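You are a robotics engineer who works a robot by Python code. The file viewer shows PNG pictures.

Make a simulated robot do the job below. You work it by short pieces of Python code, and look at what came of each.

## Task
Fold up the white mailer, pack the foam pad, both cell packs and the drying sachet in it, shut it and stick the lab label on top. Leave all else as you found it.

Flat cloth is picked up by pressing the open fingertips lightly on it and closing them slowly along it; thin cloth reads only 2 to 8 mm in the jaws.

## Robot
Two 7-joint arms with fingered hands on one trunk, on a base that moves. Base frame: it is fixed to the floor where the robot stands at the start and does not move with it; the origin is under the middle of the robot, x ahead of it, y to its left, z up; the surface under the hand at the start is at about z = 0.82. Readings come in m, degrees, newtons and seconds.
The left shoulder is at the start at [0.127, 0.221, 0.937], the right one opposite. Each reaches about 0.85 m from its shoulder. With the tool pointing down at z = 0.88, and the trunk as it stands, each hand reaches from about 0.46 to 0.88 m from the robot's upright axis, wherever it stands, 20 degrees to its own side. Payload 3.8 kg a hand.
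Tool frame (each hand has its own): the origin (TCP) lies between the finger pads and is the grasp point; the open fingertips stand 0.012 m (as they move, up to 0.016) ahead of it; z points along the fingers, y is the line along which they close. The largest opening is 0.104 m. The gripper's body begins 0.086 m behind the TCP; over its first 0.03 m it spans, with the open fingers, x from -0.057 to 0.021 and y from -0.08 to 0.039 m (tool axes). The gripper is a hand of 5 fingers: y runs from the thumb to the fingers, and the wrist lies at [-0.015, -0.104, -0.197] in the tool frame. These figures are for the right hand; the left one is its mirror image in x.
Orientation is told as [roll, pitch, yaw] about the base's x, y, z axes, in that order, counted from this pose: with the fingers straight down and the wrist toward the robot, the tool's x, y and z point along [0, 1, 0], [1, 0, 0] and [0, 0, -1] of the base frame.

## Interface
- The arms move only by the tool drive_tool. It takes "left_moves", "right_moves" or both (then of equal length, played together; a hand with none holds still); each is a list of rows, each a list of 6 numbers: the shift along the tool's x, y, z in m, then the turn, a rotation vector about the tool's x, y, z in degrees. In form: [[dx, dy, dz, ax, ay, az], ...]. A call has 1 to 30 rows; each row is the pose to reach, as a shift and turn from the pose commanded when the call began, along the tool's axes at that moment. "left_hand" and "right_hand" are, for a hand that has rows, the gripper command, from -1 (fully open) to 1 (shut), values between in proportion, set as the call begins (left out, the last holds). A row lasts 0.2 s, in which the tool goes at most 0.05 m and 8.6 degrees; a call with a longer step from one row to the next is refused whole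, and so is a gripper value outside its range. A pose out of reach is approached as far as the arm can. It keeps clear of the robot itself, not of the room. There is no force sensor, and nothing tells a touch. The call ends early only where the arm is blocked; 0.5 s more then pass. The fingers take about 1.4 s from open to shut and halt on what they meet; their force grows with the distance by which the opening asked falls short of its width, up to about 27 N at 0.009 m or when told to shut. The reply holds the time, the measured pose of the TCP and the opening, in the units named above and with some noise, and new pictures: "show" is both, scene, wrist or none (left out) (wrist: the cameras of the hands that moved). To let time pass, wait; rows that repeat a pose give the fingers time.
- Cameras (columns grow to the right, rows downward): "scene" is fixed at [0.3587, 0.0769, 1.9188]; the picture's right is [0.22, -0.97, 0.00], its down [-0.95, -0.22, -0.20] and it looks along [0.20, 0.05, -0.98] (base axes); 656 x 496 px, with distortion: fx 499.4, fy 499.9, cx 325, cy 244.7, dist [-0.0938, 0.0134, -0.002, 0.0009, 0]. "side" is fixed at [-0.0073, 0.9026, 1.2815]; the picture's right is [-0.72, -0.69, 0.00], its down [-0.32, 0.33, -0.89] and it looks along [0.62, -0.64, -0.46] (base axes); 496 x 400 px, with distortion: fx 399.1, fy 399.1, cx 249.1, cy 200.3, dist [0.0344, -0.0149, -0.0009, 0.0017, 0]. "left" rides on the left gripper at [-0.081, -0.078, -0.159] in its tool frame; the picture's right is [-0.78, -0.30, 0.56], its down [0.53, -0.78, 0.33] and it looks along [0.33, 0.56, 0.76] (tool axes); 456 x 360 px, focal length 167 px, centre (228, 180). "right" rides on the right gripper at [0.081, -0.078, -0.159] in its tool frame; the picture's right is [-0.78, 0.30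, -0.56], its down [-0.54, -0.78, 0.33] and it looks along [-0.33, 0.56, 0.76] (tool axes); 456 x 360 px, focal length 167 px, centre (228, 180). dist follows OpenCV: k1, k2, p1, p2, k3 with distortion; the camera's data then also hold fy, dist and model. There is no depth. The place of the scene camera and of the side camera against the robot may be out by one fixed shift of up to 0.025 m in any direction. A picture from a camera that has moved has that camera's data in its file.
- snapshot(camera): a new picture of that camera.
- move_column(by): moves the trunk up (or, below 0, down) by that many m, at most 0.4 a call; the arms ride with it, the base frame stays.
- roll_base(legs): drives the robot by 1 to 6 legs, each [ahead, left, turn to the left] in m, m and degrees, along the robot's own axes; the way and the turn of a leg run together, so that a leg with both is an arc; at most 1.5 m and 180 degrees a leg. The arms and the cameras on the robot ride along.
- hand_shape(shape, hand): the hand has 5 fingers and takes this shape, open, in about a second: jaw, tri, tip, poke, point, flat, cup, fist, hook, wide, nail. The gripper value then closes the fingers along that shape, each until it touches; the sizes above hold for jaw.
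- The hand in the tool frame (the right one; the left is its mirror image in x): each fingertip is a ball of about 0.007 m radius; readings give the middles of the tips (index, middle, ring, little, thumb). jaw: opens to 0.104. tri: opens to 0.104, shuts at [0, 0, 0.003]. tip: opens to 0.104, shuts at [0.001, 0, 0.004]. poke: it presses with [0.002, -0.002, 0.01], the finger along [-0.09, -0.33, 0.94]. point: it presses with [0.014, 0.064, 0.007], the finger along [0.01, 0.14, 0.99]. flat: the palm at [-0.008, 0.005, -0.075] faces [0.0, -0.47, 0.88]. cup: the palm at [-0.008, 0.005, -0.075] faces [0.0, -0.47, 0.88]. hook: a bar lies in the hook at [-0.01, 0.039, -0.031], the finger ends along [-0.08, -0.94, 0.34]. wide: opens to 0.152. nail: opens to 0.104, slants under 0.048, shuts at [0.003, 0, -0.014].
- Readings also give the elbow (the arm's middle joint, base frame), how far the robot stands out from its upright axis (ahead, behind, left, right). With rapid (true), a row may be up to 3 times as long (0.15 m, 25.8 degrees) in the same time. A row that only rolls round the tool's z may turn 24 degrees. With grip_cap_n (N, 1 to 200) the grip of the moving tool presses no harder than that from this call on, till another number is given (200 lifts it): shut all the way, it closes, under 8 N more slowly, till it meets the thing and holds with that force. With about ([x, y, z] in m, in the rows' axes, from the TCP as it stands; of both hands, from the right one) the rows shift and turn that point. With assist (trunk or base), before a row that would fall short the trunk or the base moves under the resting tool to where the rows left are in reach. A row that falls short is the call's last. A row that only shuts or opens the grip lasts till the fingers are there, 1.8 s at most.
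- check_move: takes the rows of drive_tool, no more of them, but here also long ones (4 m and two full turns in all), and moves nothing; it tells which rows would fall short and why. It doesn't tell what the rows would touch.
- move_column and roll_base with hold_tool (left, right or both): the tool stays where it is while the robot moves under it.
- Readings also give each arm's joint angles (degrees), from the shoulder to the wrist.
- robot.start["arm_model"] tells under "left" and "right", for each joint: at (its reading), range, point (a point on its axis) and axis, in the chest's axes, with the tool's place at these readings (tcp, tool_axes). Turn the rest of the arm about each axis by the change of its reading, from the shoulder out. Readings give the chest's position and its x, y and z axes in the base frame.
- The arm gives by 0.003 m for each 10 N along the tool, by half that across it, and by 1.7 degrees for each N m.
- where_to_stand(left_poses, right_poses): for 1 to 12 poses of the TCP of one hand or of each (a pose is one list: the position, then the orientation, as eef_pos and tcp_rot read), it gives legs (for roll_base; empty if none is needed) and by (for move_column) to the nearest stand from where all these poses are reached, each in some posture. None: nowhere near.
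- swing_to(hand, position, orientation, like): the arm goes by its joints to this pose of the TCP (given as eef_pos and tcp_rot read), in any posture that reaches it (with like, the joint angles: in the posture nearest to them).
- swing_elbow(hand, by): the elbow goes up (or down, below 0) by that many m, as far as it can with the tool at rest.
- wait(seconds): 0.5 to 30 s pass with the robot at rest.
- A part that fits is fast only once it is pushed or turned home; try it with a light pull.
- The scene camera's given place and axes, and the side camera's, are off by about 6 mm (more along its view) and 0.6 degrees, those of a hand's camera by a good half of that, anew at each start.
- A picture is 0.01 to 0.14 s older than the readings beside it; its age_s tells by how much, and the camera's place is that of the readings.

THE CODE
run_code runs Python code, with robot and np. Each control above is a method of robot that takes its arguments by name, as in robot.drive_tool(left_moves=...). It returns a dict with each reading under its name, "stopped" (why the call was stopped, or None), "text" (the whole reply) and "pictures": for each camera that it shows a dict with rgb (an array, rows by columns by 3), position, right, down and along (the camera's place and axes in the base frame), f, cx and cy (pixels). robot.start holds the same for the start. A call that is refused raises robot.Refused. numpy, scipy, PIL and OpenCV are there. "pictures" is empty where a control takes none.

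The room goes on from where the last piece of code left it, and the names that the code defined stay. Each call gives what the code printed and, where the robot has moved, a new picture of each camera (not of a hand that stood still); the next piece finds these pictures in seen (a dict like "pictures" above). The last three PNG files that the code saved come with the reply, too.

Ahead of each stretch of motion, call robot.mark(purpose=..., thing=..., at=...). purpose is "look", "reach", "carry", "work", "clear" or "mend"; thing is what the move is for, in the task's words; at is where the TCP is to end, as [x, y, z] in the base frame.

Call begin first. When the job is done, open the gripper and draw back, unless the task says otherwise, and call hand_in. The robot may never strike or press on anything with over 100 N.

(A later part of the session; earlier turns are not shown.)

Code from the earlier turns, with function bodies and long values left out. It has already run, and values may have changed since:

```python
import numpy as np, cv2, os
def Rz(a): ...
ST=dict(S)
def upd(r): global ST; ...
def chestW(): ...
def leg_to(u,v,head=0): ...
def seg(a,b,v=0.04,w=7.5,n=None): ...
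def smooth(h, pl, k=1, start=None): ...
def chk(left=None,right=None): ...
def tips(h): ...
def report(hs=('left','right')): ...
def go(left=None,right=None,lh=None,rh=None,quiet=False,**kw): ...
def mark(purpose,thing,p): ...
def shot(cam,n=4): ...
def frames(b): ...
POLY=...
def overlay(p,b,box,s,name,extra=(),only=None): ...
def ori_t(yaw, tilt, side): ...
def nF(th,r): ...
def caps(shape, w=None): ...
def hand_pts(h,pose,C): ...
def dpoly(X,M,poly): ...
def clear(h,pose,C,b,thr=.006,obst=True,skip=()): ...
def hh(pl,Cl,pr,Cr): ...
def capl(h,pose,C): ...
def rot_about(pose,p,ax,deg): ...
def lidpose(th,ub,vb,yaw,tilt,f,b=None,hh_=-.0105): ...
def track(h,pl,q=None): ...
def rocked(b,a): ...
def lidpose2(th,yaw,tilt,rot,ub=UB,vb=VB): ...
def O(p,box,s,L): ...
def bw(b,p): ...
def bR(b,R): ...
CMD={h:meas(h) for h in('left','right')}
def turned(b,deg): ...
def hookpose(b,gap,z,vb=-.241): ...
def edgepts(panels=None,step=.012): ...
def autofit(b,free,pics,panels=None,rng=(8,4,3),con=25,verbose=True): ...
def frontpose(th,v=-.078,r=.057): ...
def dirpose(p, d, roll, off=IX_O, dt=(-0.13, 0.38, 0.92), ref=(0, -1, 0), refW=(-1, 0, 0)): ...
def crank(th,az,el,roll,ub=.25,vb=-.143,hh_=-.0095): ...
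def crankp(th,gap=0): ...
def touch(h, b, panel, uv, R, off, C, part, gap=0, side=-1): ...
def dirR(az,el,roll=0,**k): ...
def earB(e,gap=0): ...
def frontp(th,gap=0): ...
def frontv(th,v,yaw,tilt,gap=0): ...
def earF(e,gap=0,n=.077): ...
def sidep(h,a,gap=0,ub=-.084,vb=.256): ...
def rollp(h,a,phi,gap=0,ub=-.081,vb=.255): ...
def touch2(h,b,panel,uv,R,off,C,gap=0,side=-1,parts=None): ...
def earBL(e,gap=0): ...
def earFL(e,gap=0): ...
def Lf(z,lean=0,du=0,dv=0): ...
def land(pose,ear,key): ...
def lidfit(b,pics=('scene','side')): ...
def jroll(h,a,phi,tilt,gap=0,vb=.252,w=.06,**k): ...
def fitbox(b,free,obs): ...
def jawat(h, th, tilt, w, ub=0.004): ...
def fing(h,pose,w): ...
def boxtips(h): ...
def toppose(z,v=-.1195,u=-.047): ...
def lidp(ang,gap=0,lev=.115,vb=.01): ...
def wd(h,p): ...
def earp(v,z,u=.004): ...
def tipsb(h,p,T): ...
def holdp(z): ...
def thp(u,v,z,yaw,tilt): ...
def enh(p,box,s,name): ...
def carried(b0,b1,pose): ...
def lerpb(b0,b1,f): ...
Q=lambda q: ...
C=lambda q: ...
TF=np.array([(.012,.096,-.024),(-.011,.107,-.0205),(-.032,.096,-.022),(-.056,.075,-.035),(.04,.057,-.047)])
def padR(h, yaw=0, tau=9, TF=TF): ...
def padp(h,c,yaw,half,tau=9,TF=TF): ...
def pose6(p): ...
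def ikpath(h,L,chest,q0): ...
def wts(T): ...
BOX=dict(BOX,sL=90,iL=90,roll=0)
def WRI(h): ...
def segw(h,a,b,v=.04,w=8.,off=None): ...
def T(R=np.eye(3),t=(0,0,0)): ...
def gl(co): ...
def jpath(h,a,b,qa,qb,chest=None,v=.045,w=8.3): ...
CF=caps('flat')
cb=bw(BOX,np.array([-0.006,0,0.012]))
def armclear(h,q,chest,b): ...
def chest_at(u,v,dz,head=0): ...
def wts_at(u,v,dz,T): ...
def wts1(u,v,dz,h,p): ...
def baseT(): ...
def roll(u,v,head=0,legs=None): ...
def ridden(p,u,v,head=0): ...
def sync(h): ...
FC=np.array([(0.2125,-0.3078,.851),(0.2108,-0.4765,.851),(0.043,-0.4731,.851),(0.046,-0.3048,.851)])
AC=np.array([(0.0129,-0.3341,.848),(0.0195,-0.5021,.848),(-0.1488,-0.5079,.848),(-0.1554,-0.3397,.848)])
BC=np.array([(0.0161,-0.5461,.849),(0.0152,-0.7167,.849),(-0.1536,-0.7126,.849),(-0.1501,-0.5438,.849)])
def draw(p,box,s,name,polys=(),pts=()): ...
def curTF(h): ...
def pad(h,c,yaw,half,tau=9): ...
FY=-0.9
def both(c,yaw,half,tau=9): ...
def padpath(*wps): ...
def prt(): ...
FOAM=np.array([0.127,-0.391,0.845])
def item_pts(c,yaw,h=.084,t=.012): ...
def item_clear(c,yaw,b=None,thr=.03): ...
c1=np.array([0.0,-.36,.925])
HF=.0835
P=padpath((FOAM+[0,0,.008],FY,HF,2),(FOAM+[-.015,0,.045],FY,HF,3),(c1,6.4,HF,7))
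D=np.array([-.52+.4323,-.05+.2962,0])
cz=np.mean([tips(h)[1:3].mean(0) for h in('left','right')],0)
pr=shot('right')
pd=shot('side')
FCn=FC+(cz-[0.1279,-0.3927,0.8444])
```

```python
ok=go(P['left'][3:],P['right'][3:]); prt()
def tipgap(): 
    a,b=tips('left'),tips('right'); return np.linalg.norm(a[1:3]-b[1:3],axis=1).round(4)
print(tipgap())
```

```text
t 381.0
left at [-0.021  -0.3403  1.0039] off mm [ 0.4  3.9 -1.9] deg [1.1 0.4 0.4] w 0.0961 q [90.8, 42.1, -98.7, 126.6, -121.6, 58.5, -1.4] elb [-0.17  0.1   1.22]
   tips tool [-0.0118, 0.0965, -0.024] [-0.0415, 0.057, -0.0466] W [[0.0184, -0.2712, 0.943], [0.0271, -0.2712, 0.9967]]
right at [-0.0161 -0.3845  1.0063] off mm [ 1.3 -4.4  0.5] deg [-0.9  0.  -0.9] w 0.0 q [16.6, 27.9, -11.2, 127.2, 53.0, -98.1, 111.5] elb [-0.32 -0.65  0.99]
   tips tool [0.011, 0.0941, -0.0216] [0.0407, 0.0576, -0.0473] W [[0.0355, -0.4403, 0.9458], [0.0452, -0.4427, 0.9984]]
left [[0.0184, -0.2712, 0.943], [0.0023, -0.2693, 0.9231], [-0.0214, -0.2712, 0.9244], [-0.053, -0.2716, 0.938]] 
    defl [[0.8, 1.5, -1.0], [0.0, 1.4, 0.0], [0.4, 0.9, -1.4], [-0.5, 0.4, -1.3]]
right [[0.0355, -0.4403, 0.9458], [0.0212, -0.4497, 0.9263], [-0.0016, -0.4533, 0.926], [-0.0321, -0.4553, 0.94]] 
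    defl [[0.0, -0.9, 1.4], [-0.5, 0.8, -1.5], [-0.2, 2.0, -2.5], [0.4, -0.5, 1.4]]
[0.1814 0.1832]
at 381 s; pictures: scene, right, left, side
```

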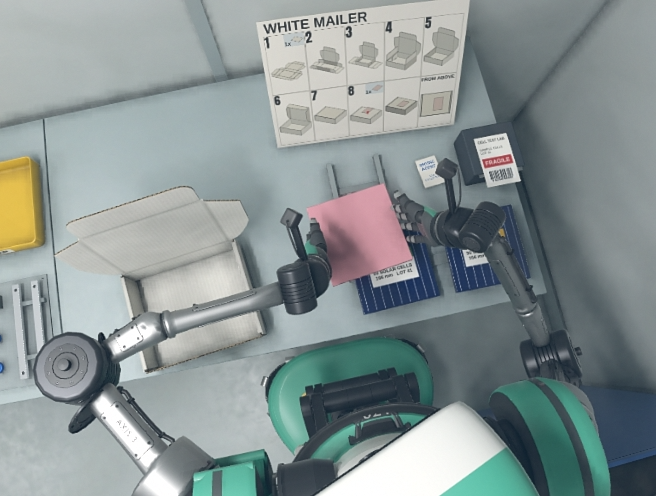

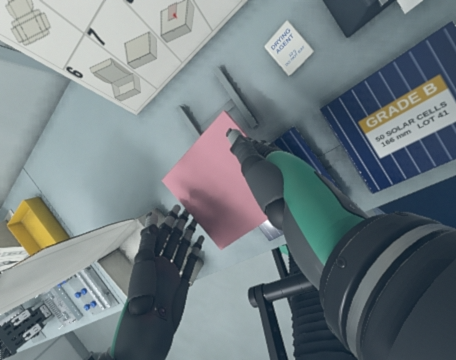

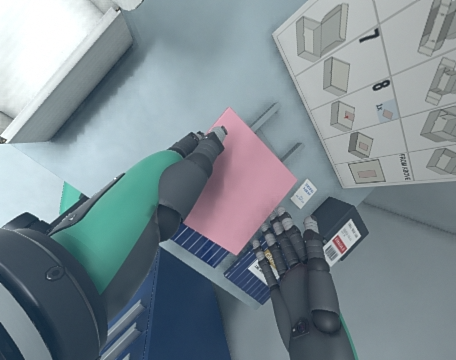

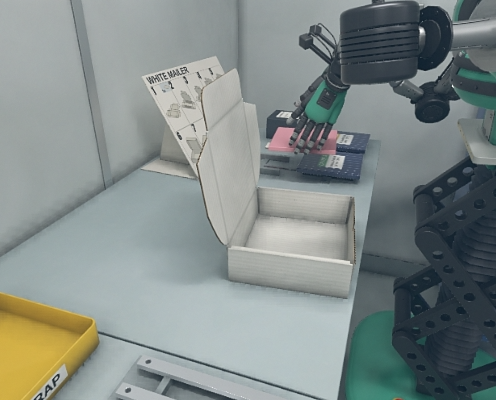

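```python
for h in('left','right'): sync(h)
def chestT():
    c=chestW(); ax=c[1][:,1]; a=np.arctan2(-ax[0],ax[1]); return c[0]*[1,1,0],Rz(a)
def roll(u,v,head=0,legs=None):
    o0,B0=chestT(); r_=upd(robot.roll_base(legs=legs or [leg_to(u,v,head)])); o1,B1=chestT()
    for h in CMD: CMD[h]=(o1+B1@B0.T@(CMD[h][0]-o0),B1@B0.T@CMD[h][1])
    print('stopped',r_['stopped'],'stand',baseT()[0].round(4),round(np.degrees(np.arctan2(B1[1,0],B1[0,0])),2),'t',ST['time']); report(); return r_
mark('carry','foam pad',ridden(CMD['right'],-.52,-.05)[0])
rr=roll(-.52,-.05,0); prt(); print(tipgap())
S_={h:sync(h) for h in('left','right')}
```

```text
left n 35 res 0.0013 dp [-0.3 -0.1 -0. ] dR [ 0.17 -0.02 -0.04]
right n 35 res 0.0012 dp [ 0.4  0.2 -0.1] dR [0.13 0.06 0.03]
stopped None stand [-0.5203 -0.0458  0.    ] 0.04 t 384.1
left at [-0.1079 -0.0914  1.0034] off mm [ 0.6  3.1 -2.4] deg [1.7 0.3 0.7] w 0.0961 q [90.9, 41.9, -98.7, 126.6, -121.7, 59.0, -1.1] elb [-0.26  0.35  1.21]
   tips tool [-0.0118, 0.0965, -0.024] [-0.0415, 0.057, -0.0466] W [[-0.0687, -0.0215, 0.9432], [-0.0601, -0.0219, 0.9969]]
right at [-0.103  -0.1349  1.0056] off mm [ 1.4 -4.6 -0.2] deg [-1.1 -0.1 -1.1] w 0.0 q [16.6, 28.0, -11.2, 127.2, 52.9, -98.2, 111.6] elb [-0.4  -0.4   0.98]
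   tips tool [0.0118, 0.0936, -0.0222] [0.0407, 0.0576, -0.0473] W [[-0.051, -0.1913, 0.9463], [-0.0419, -0.1934, 0.998]]
left [[-0.0687, -0.0215, 0.9432], [-0.0855, -0.0203, 0.9243], [-0.1094, -0.0217, 0.925], [-0.1401, -0.0222, 0.9382]] 
    defl [[0.8, 1.5, -1.0], [-0.2, 0.1, 0.1], [-0.3, 0.2, -1.6], [-0.5, 0.4, -1.3]]
right [[-0.051, -0.1913, 0.9463], [-0.0658, -0.1987, 0.9265], [-0.0895, -0.201, 0.9262], [-0.1191, -0.2058, 0.9395]] 
    defl [[0.8, -1.4, 0.8], [0.1, -0.5, -0.2], [-0.1, -0.2, -0.1], [0.4, -0.5, 1.4]]
[0.1795 0.1804]
left n 35 res 0.0012 dp [-0.9  0.1 -0.9] dR [0.22 0.02 0.01]
right n 35 res 0.0018 dp [-0.   1.   0.4] dR [0.08 0.04 0.12]
at 384 s; pictures: scene, right, left, side
```

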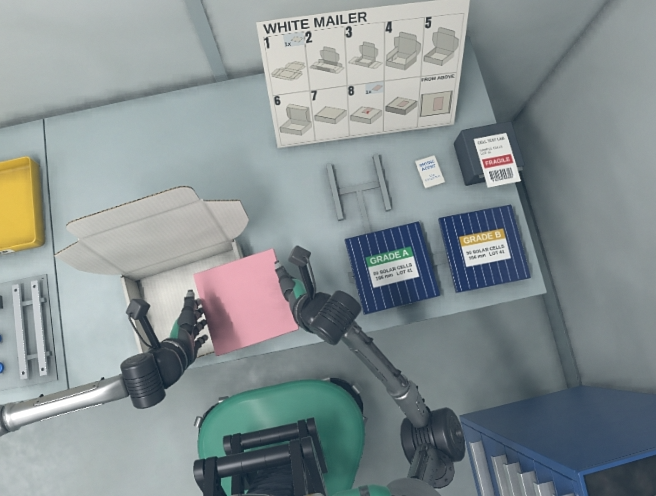

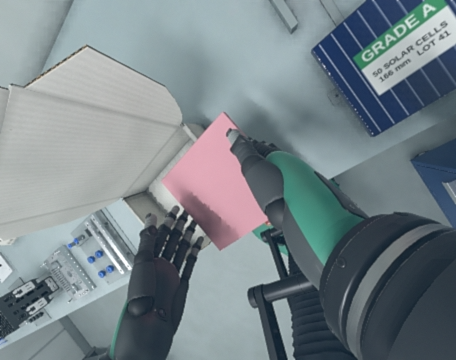

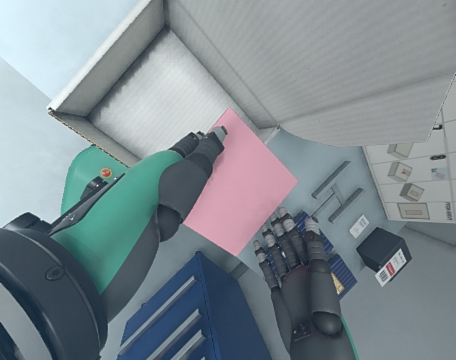

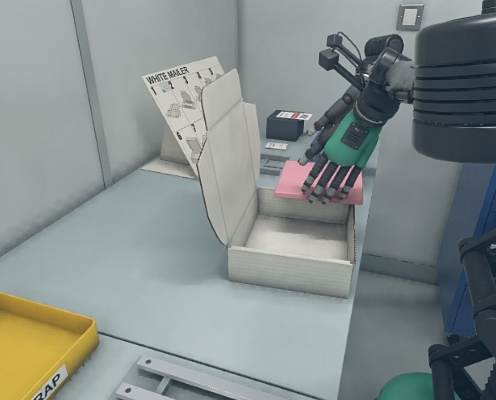

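```python
for h in S_: CMD[h]=(S_[h][0],CMD[h][1])
pics={c:shot(c) for c in('scene','side','left','right')}
cz=np.mean([tips(h)[1:3].mean(0) for h in('left','right')],0); print(cz)
def sq(c,yaw,hh_=.084): return np.asarray(c)+np.array([(hh_,hh_,0),(hh_,-hh_,0),(-hh_,-hh_,0),(-hh_,hh_,0)])@Rz(np.radians(yaw)).T
Q=sq(cz+[0,0,.006],6.4)
rim=[bw(BOX,np.array(x)) for x in[(.1015,.1165,.07),(.1015,-.1165,.07),(-.105,-.1165,.07),(-.105,.1165,.07)]]
draw(pics['scene'],(110,220,320,390),5.5,'/tmp/a.png',[Q,rim])
draw(pics['side'],(215,140,385,300),6,'/tmp/b.png',[Q,rim],tips('left'))
draw(pics['left'],(40,0,320,270),4,'/tmp/c.png',[Q,rim],tips('right'))
```

```text
[-0.08752772 -0.11040992  0.92549473]
at 384 s; pictures: a.png, b.png, c.png
```

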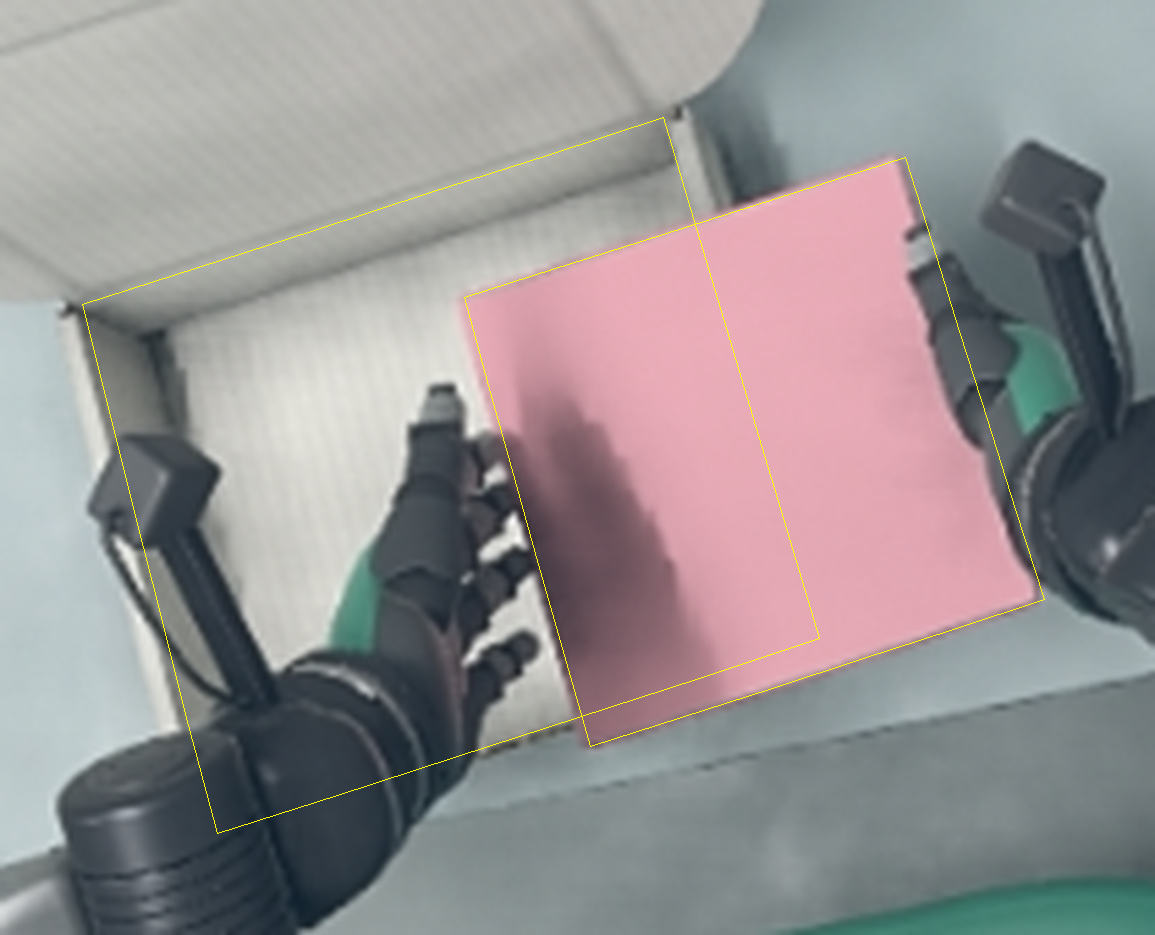

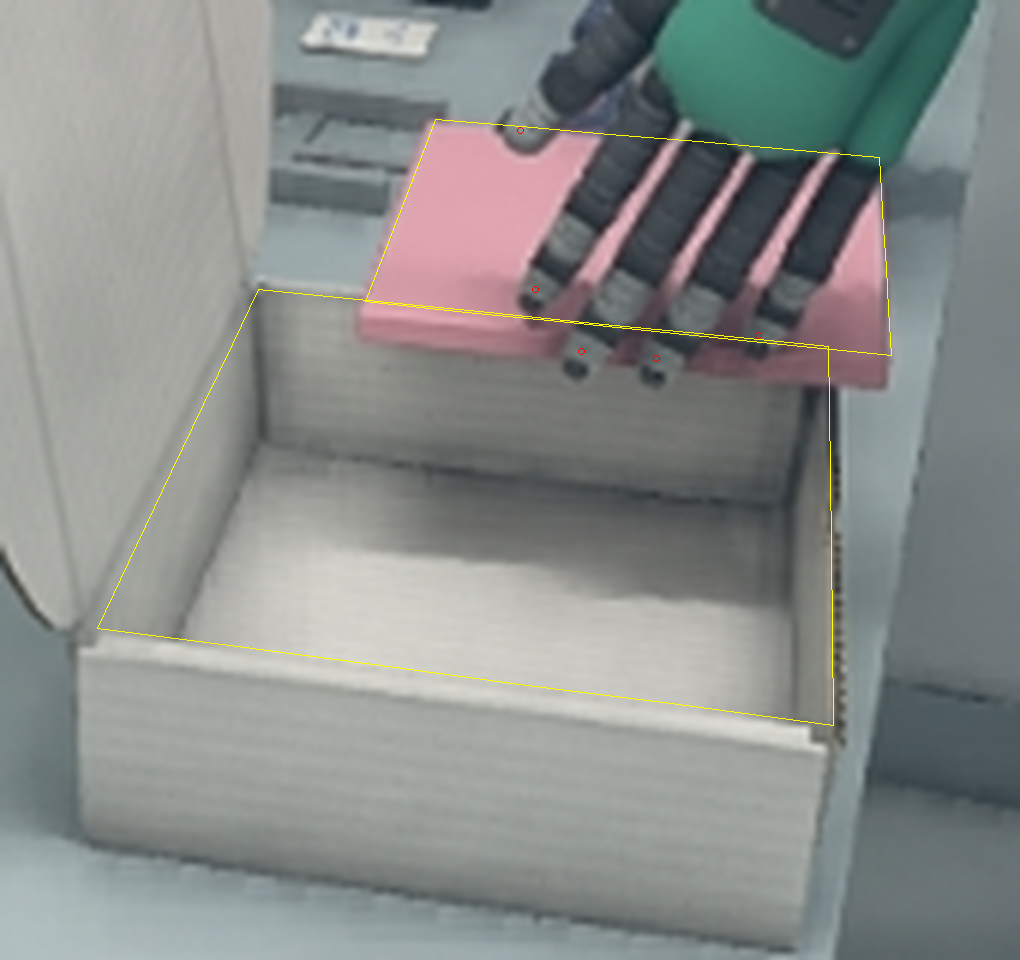

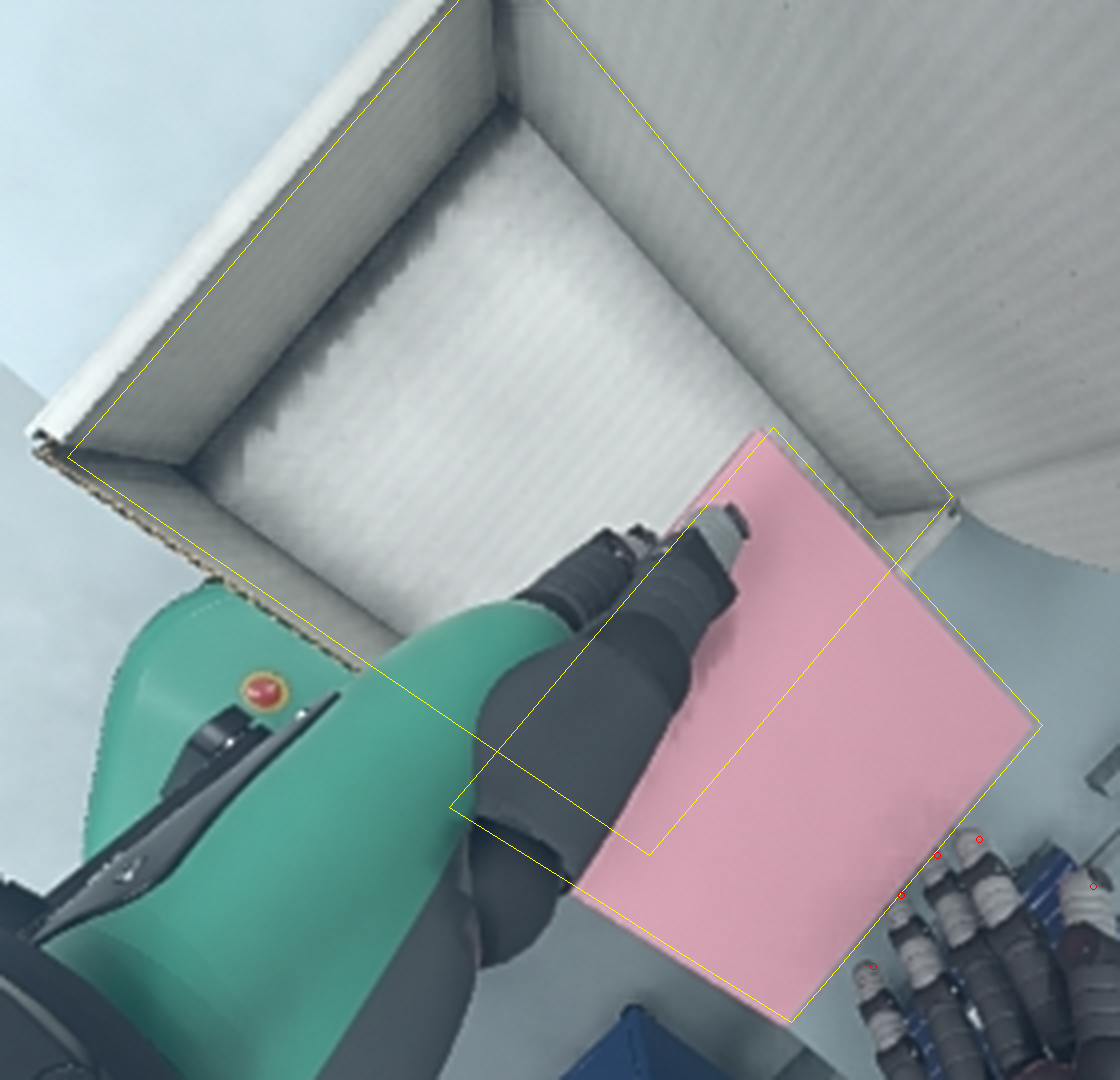

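```python
by=BOX['yaw']
def cbx(z,u=-.003,v=0): return bw(BOX,np.array([u,v,z]))
for z in(.10,.07,.04,.009):
    for hf in(.089,.094):
        print(z,hf,item_clear(cbx(z),by,thr=.02),[clear(h,pad(h,cbx(z),by,hf),CF,BOX,thr=.012,obst=False,skip=('oL','oR','eFL','eFR','eBL','eBR')) for h in('left','right')])
P=padpath((cbx(.10,-.008),by,HF,6),(cbx(.06),by,HF,3),(cbx(.02),by,HF,3),(cbx(.0095),by,HF,2))
for h in P: P[h]=P[h][:4]+smooth(h,P[h][4:8],1,start=P[h][3])+P[h][8:]
chk(P['left'],P['right'])
```

```text
0.1 0.089 {} [{}, {}]
0.1 0.094 {} [{}, {}]
0.07 0.089 {'F': 19} [{}, {}]
0.07 0.094 {'F': 19} [{}, {}]
0.04 0.089 {'F': 17} [{'finger/sL': 12, 'finger/iL': 11}, {'finger/sR': 12, 'finger/iR': 11}]
0.04 0.094 {'F': 17} [{'finger/sL': 7, 'finger/iL': 6}, {'finger/sR': 7, 'finger/iR': 6}]
0.009 0.089 {'base': 3, 'F': 15} [{'finger/base': 1, 'palm/sL': 5, 'finger/sL': 5, 'palm/iL': 6, 'finger/iL': 4}, {'finger/base': 1, 'palm/sR': 5, 'finger/sR': 5, 'palm/iR': 6, 'finger/iR': 4}]
0.009 0.094 {'base': 3, 'F': 15} [{'finger/base': 1, 'palm/sL': 3, 'finger/sL': 0, 'palm/iL': 4, 'finger/iL': 0}, {'finger/base': 1, 'palm/sR': 3, 'finger/sR': 0, 'palm/iR': 4, 'finger/iR': -1}]
left every row is in reach
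left fingertips at the last pose, as now bent (base frame): [[0.353, 0.446, 0.85], [0.337, 0.441, 0.831], [0.316, 0.429, 0.831], [0.289, 0.416, 0.845], [0.359, 0.45, 0.904]]
right every row is in reach
right fingertips at the last pose, as now bent (base frame): [[0.435, 0.31, 0.851], [0.425, 0.298, 0.831], [0.405, 0.286, 0.831], [0.38, 0.266, 0.845], [0.445, 0.312, 0.904]]
at 384 s; pictures: scene, side
```

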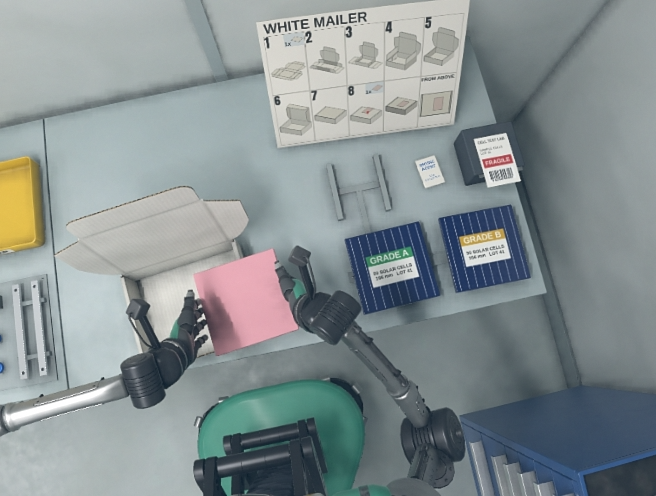

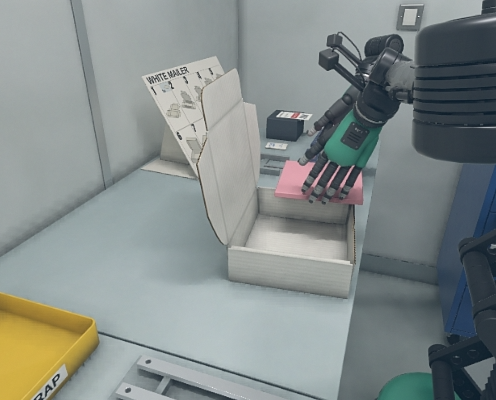

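```python
def padpath(*wps):
    P={h:[] for h in('left','right')}; cur={h:CMD[h] for h in P}
    for wp in wps:
        c,yaw,half,n=wp[:4]; tau=wp[4] if len(wp)>4 else 9
        for h in P:
            P[h]+=seg(cur[h],pad(h,c,yaw,half,tau),n=n); cur[h]=P[h][-1]
    return P
SK=('oL','oR','eFL','eFR','eBL','eBR')
for hf,tau in((.089,6),(.095,4)):
    print([clear(h,pad(h,cbx(.009),by,hf,tau),CF,BOX,thr=.012,obst=False,skip=SK) for h in('left','right')])
P=padpath((cbx(.10,-.008),by,HF,6),(cbx(.06),by,HF,3,8),(cbx(.02),by,HF,3,6),(cbx(.0095),by,HF,2,6))
for h in P: P[h]=P[h][:4]+smooth(h,P[h][4:8],1,start=P[h][3])+P[h][8:]
mark('carry','foam pad',P['right'][-1][0])
go(P['left'],P['right']); prt(); print(tipgap())
print(boxtips('left')); print(boxtips('right'))
pics={c:shot(c) for c in('scene','side','left','right')}
cz=np.mean([tips(h)[1:3].mean(0) for h in('left','right')],0); Q=sq(cz+[0,0,.006],by)
draw(pics['scene'],(110,220,320,390),5.5,'/tmp/a.png',[Q,rim])
draw(pics['right'],(100,40,330,290),4,'/tmp/b.png',[Q,rim],tips('left'))
draw(pics['left'],(120,40,370,290),4,'/tmp/c.png',[Q,rim],tips('right'))
```

```text
[{'finger/base': 1, 'palm/sL': 9, 'finger/sL': 9, 'palm/iL': 9, 'finger/iL': 8}, {'finger/base': 1, 'palm/sR': 8, 'finger/sR': 8, 'palm/iR': 9, 'finger/iR': 8}]
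[{'finger/base': 1, 'palm/sL': 7, 'finger/sL': 5, 'palm/iL': 7, 'finger/iL': 4}, {'finger/base': 1, 'palm/sR': 7, 'finger/sR': 5, 'palm/iR': 7, 'finger/iR': 4}]
t 387.7
left at [-0.0892  0.026   0.9077] off mm [ 0.7  4.9 -0.6] deg [1.1 0.2 0.8] w 0.0961 q [81.4, 59.2, -105.0, 123.0, -127.5, 45.7, -17.7] elb [-0.32  0.41  1.19]
   tips tool [-0.0118, 0.0965, -0.024] [-0.0415, 0.057, -0.0466] W [[-0.0506, 0.0985, 0.8504], [-0.0417, 0.0959, 0.904]]
right at [-0.0849 -0.0101  0.9082] off mm [ 1.9 -3.7 -0.1] deg [-1.2 -0.2 -0.9] w 0.0 q [20.1, 16.5, -34.2, 112.1, 32.0, -85.1, 115.5] elb [-0.39 -0.33  0.97]
   tips tool [0.0118, 0.0936, -0.0222] [0.0407, 0.0576, -0.0473] W [[-0.032, -0.0692, 0.8524], [-0.0233, -0.0685, 0.9042]]
left [[-0.0506, 0.0985, 0.8504], [-0.0674, 0.1005, 0.8315], [-0.0904, 0.0991, 0.831], [-0.122, 0.0977, 0.8455]] 
    defl [[0.8, 1.5, -1.0], [-0.2, 0.1, 0.1], [0.0, 1.6, -0.9], [-0.5, 0.4, -1.3]]
right [[-0.032, -0.0692, 0.8524], [-0.0461, -0.0775, 0.8324], [-0.0704, -0.0812, 0.8326], [-0.1001, -0.0859, 0.8458]] 
    defl [[0.8, -1.4, 0.8], [0.5, 0.0, 0.3], [-0.4, 0.1, -1.0], [0.1, 0.1, 0.2]]
[0.1792 0.1814]
[[ 0.0255  0.0862  0.0289]
 [ 0.009   0.0901  0.01  ]
 [-0.014   0.0914  0.0095]
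 [-0.0456  0.0937  0.024 ]
 [ 0.0339  0.0826  0.0825]]
[[ 0.0247 -0.0825  0.0309]
 [ 0.0098 -0.0891  0.0109]
 [-0.0149 -0.09    0.0111]
 [-0.0448 -0.0913  0.0243]
 [ 0.0335 -0.0828  0.0827]]
at 388 s; pictures: scene, right, left, side, a.png, b.png, c.png
```

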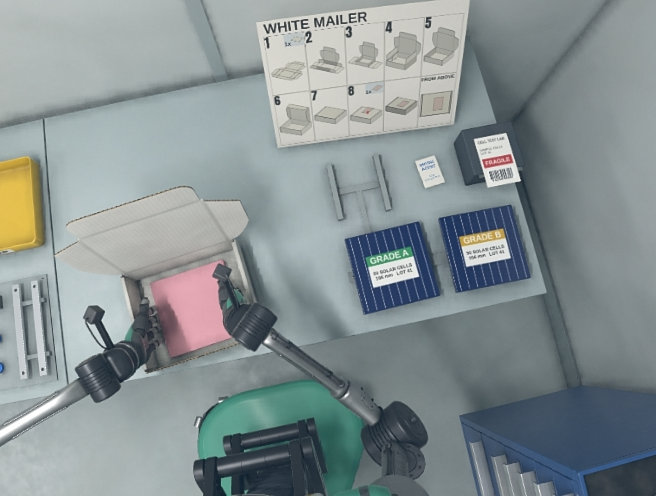

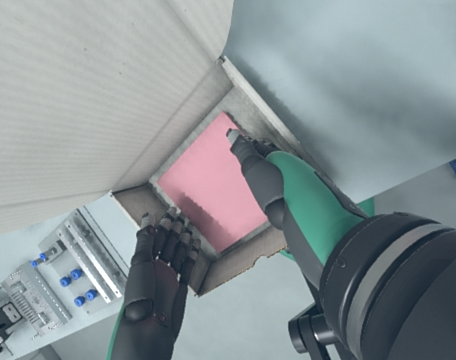

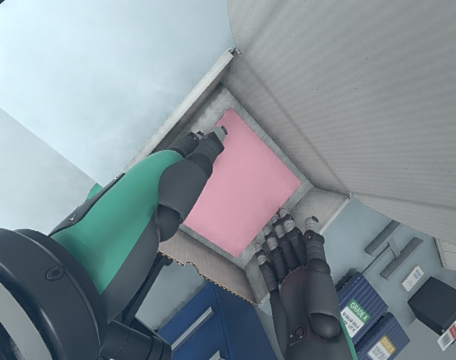

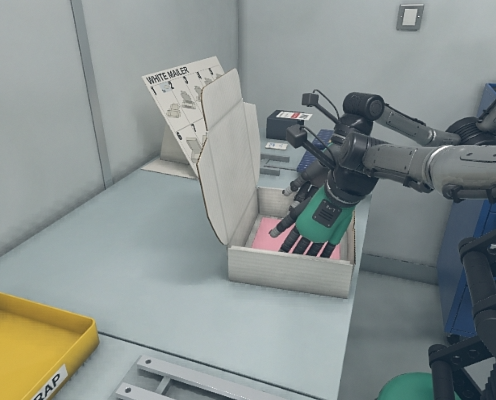

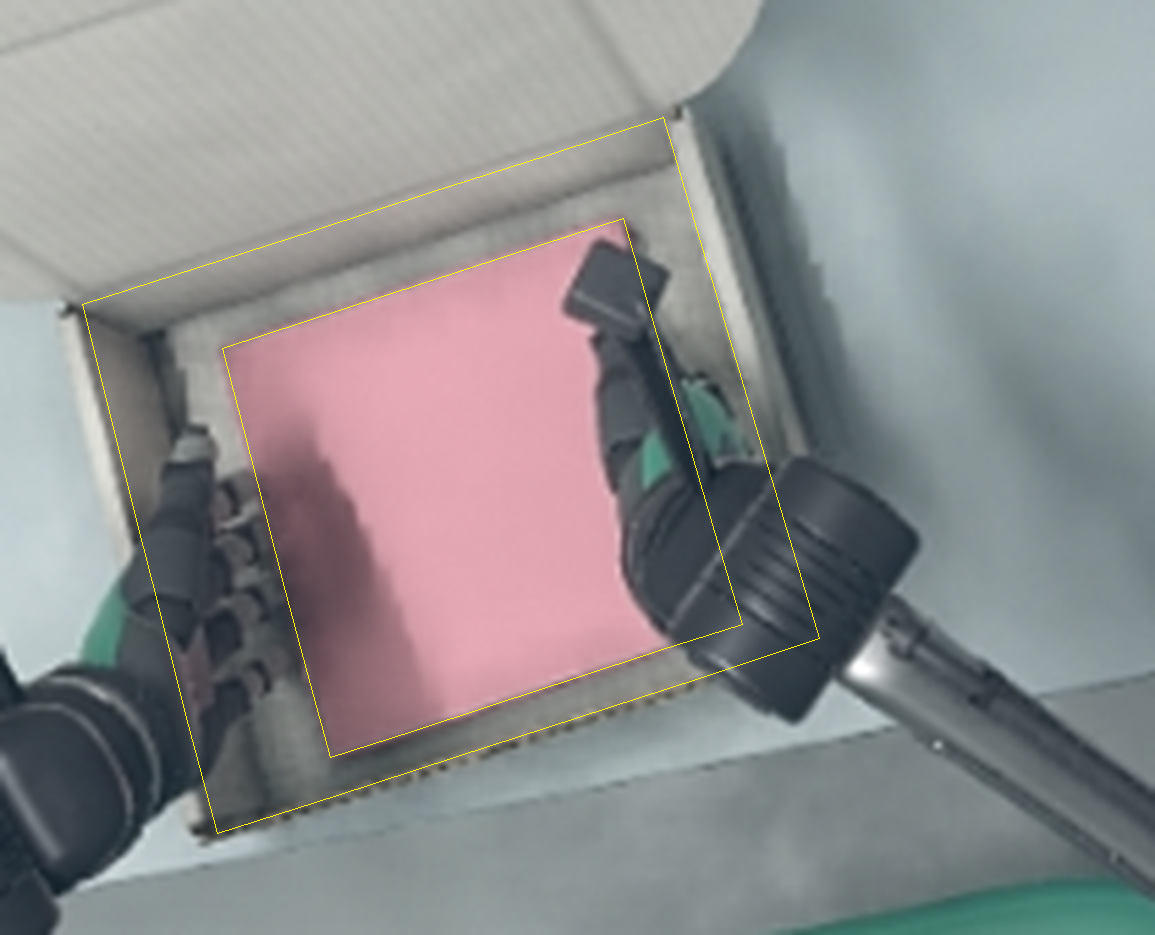

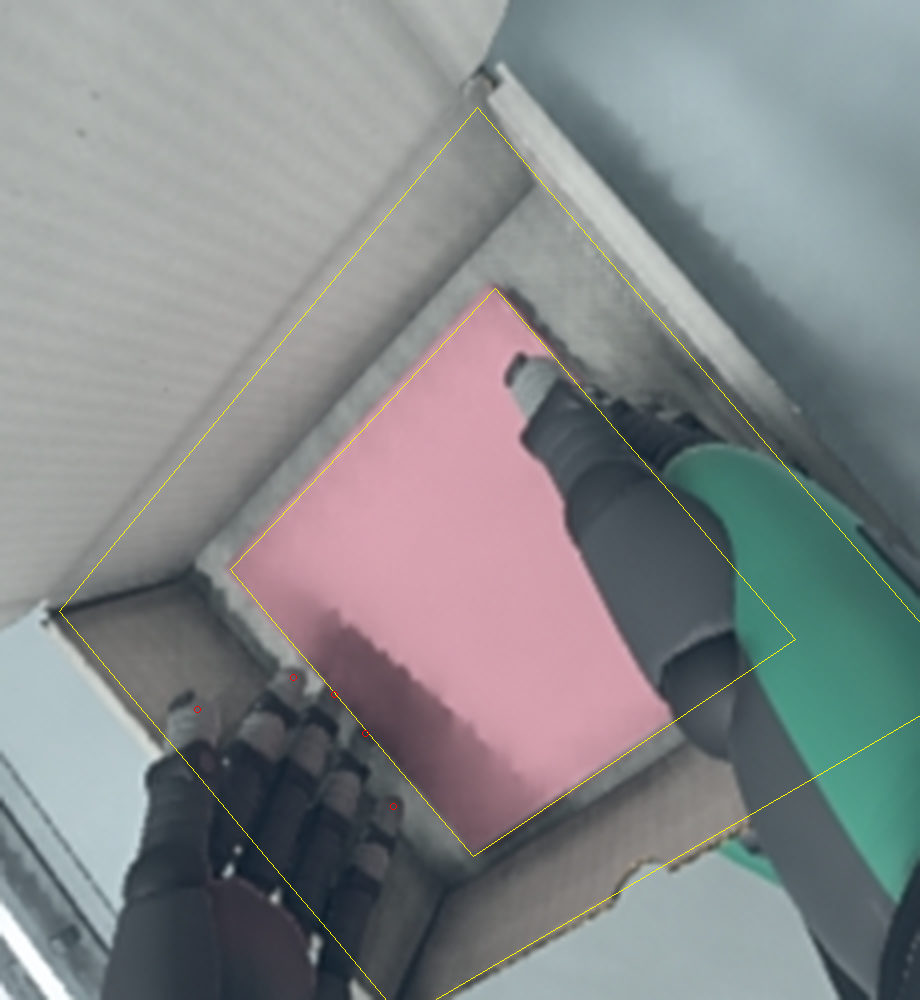

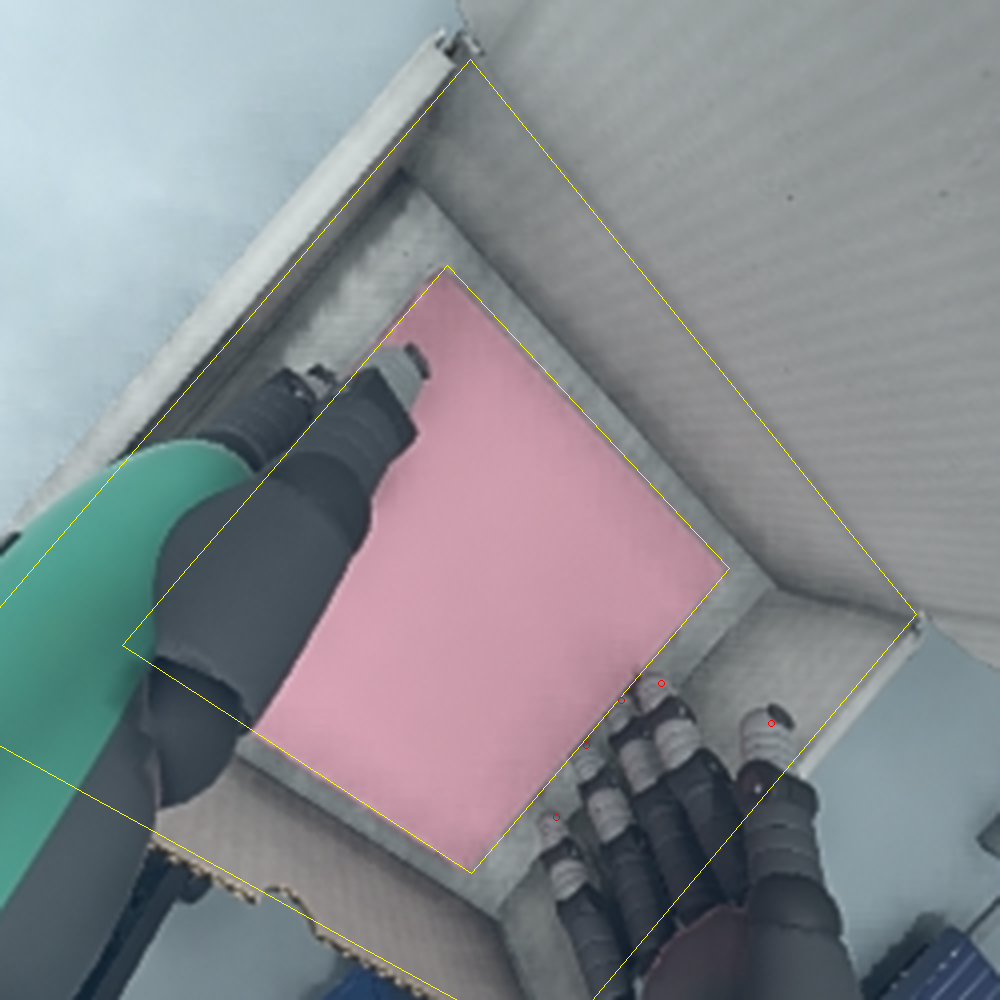

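```python
P=padpath((cbx(.008),by,.0855,1,5.5),(cbx(.008),by,.0955,2,4),(cbx(.04),by,.096,2,4),(cbx(.09),by,.097,2,6),(np.array([-.075,-.13,.928]),3,.103,4,9))
for h in P: P[h]=P[h][:6]+smooth(h,P[h][6:],1,start=P[h][5])
for h in P: print([clear(h,p,CF,BOX,thr=.008,obst=False,skip=SK) for p in P[h]])
chk(P['left'],P['right'])
```

```text
[{'finger/base': 0}, {'finger/base': 0, 'finger/iL': 8}, {'finger/base': 0, 'palm/sL': 6, 'finger/sL': 4, 'palm/iL': 6, 'finger/iL': 4}, {'finger/sL': 6, 'finger/iL': 5}, {'finger/iL': 7}, {}, {}, {}, {}, {}, {}]
[{'finger/base': 0}, {'finger/base': 0, 'finger/iR': 8}, {'finger/base': 0, 'palm/sR': 6, 'finger/sR': 4, 'palm/iR': 6, 'finger/iR': 3}, {'finger/sR': 6, 'finger/iR': 5}, {'finger/sR': 8, 'finger/iR': 7}, {}, {}, {}, {}, {}, {}]
left every row is in reach
left fingertips at the last pose, as now bent (base frame): [[0.402, 0.335, 0.947], [0.387, 0.33, 0.928], [0.365, 0.321, 0.927], [0.336, 0.309, 0.942], [0.409, 0.339, 1.001]]
right every row is in reach
right fingertips at the last pose, as now bent (base frame): [[0.494, 0.16, 0.948], [0.483, 0.149, 0.928], [0.462, 0.135, 0.928], [0.436, 0.119, 0.941], [0.503, 0.161, 1.001]]
at 388 s; pictures: scene, side
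```

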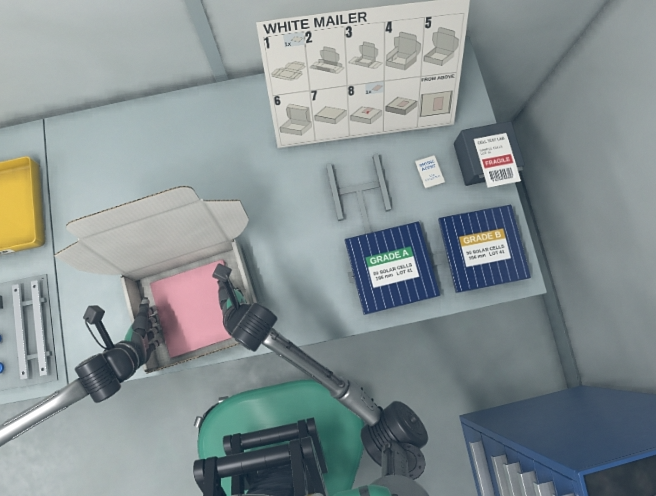

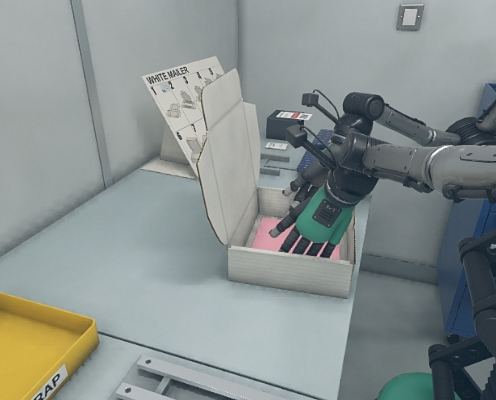

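```python
P=padpath((cbx(.008),by,.0855,1,5.5),(cbx(.008),by,.0955,2,4),(cbx(.045),by,.096,2,4),(cbx(.102),by,.097,2,6),(np.array([-.075,-.13,.93]),3,.103,4,9))
for h in P: P[h]=P[h][:6]+smooth(h,P[h][6:],1,start=P[h][5])
mark('clear','foam pad',P['right'][-1][0])
ok=go(P['left'],P['right']); prt()
ps=shot('scene'); pr=shot('right')
draw(ps,(110,150,560,390),2.8,'/tmp/a.png',[sq(cbx(.012),by),rim,AC,BC])
enh(pr,(250,0,456,160),5,'/tmp/b.png')
enh(ps,(330,190,550,330),5.5,'/tmp/c.png')
```

```text
t 390.6
left at [-0.0965 -0.0929  1.0095] off mm [-0.1  0.7 -1.3] deg [0.1 0.4 0. ] w 0.0961 q [90.8, 42.6, -97.5, 123.4, -116.9, 55.2, -9.4] elb [-0.26  0.35  1.21]
   tips tool [-0.0118, 0.0965, -0.024] [-0.0415, 0.057, -0.0466] W [[-0.0527, -0.0276, 0.9474], [-0.044, -0.0272, 1.0011]]
right at [-0.0926 -0.1682  1.0102] off mm [-0.1  0.3 -0.6] deg [-0.2 -0.2 -0.1] w 0.0 q [14.9, 29.0, -4.8, 125.9, 55.6, -98.4, 109.0] elb [-0.41 -0.41  0.98]
   tips tool [0.0118, 0.0936, -0.0222] [0.0407, 0.0576, -0.0473] W [[-0.0428, -0.2257, 0.9502], [-0.034, -0.2291, 1.0019]]
left [[-0.0527, -0.0276, 0.9474], [-0.0688, -0.0317, 0.9293], [-0.0924, -0.0254, 0.9279], [-0.124, -0.0234, 0.9424]] 
    defl [[0.8, 1.5, -1.0], [0.9, -3.2, 5.1], [0.0, 1.6, -0.9], [-0.5, 0.4, -1.3]]
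right [[-0.0428, -0.2257, 0.9502], [-0.0572, -0.231, 0.9306], [-0.0824, -0.2279, 0.9311], [-0.1117, -0.2373, 0.9437]] 
    defl [[0.8, -1.4, 0.8], [1.0, -1.0, 0.8], [0.5, -3.9, 4.3], [0.5, -1.2, 1.0]]
at 391 s; pictures: scene, right, left, side, a.png, b.png, c.png
```

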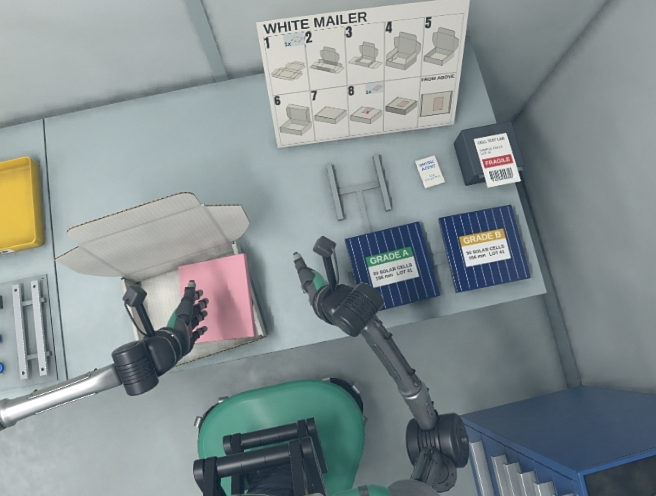

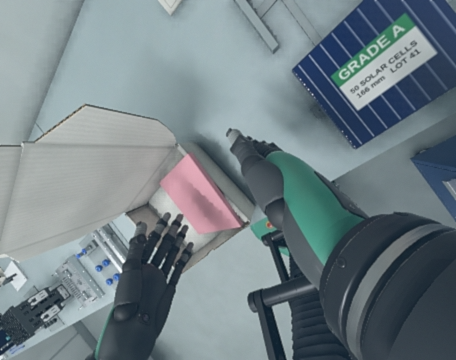

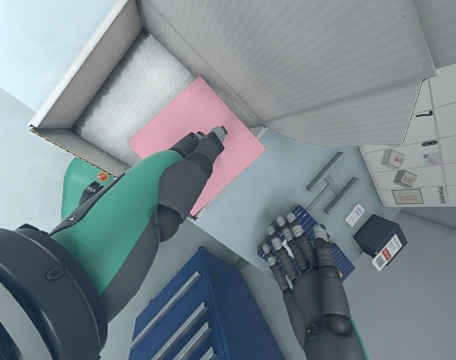

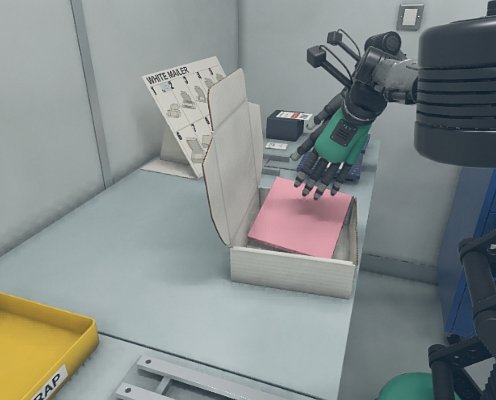

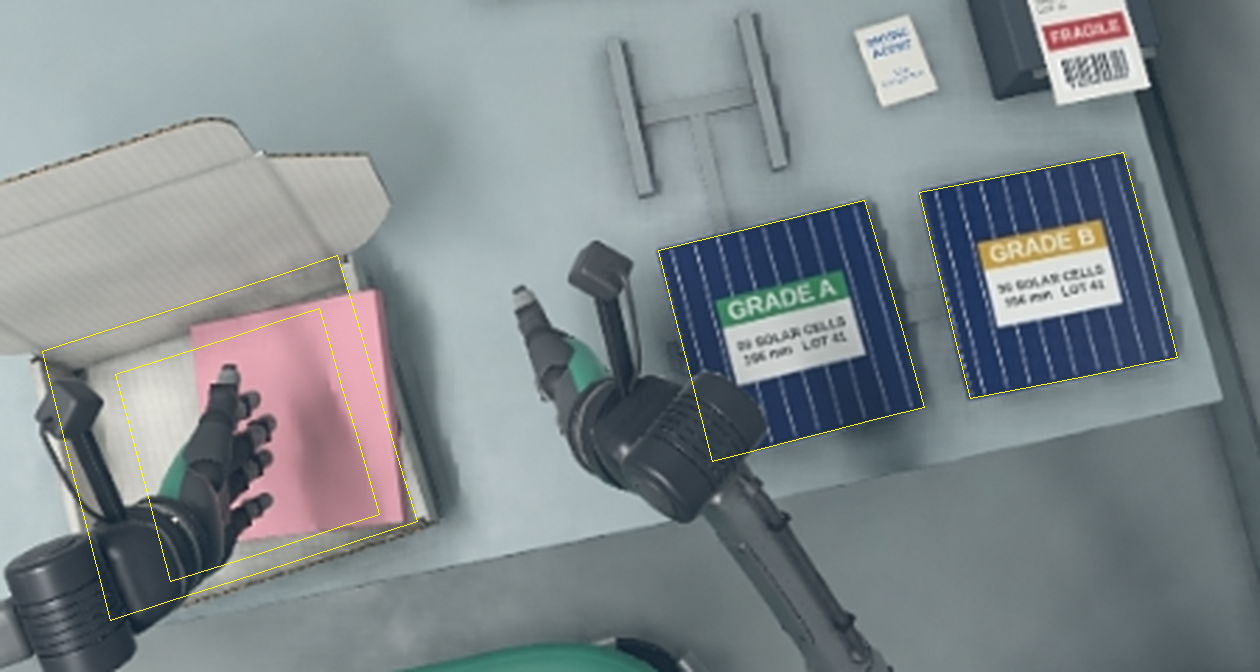

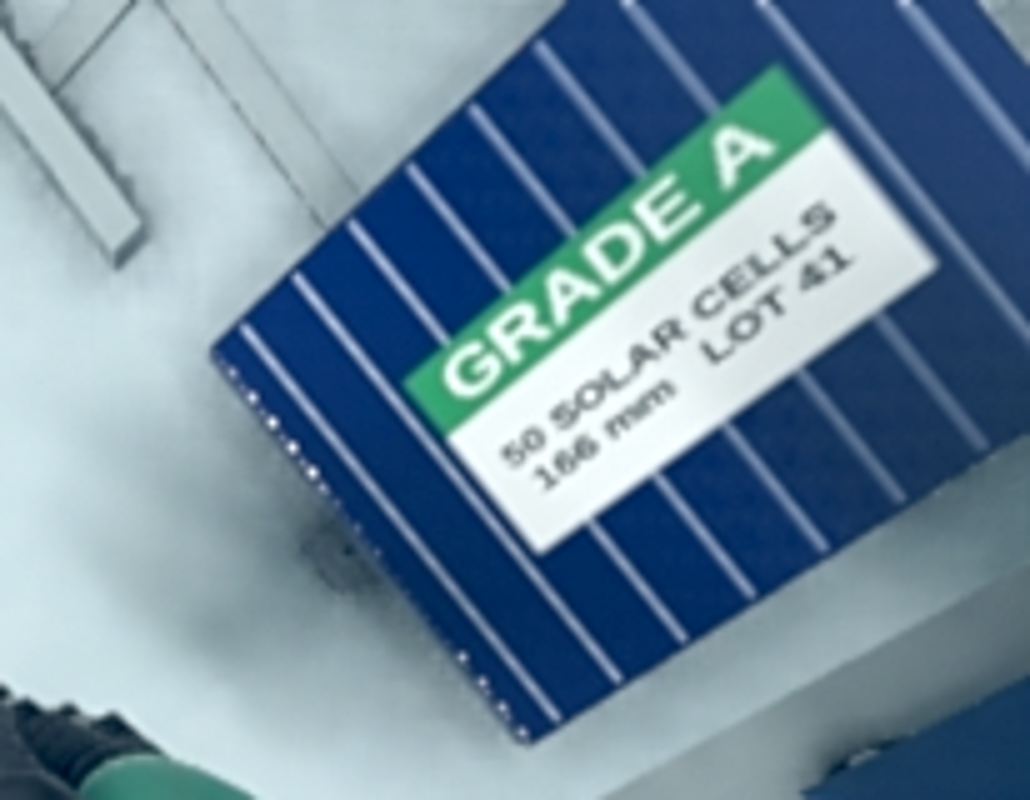

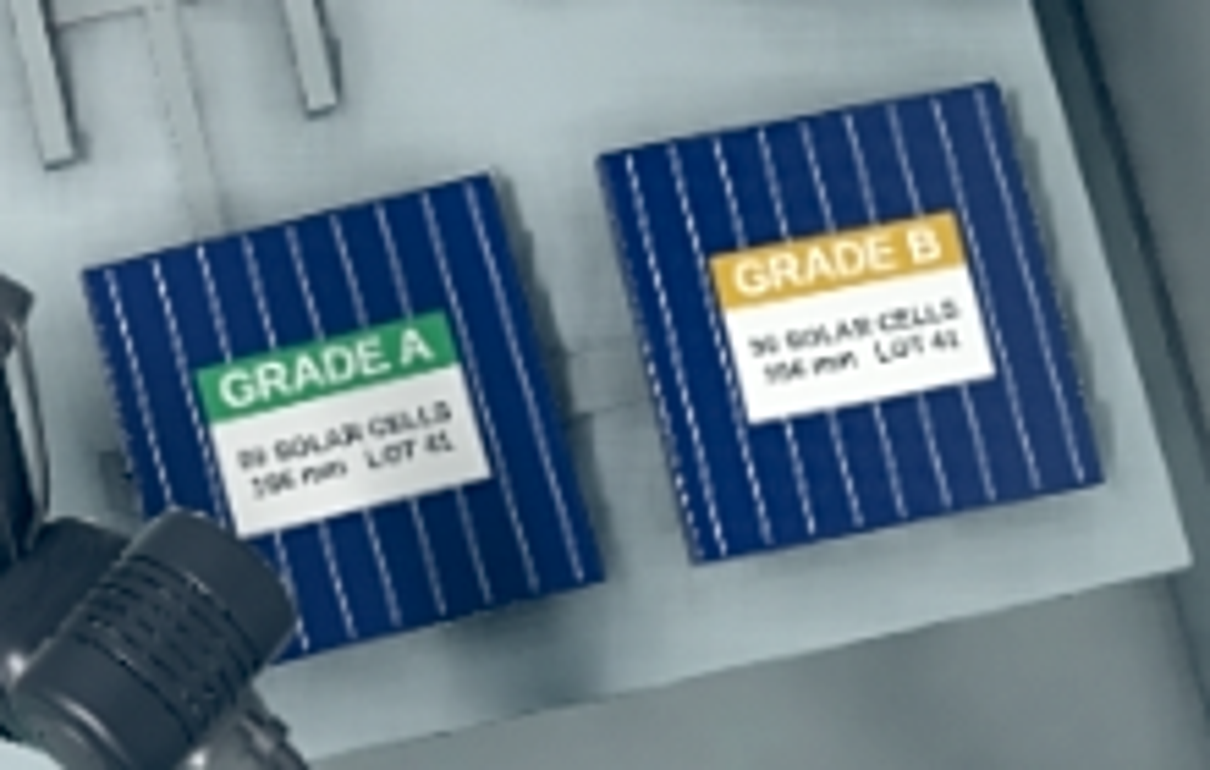

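```python
pics={c:shot(c) for c in('scene','side','left','right')}
overlay(pics['scene'],BOX,(40,170,290,390),4.5,'/tmp/a.png')
overlay(pics['side'],BOX,(180,50,380,310),4.2,'/tmp/b.png')
enh(pics['left'],(20,0,320,260),4,'/tmp/c.png')
```

```text
at 391 s; pictures: a.png, b.png, c.png
```

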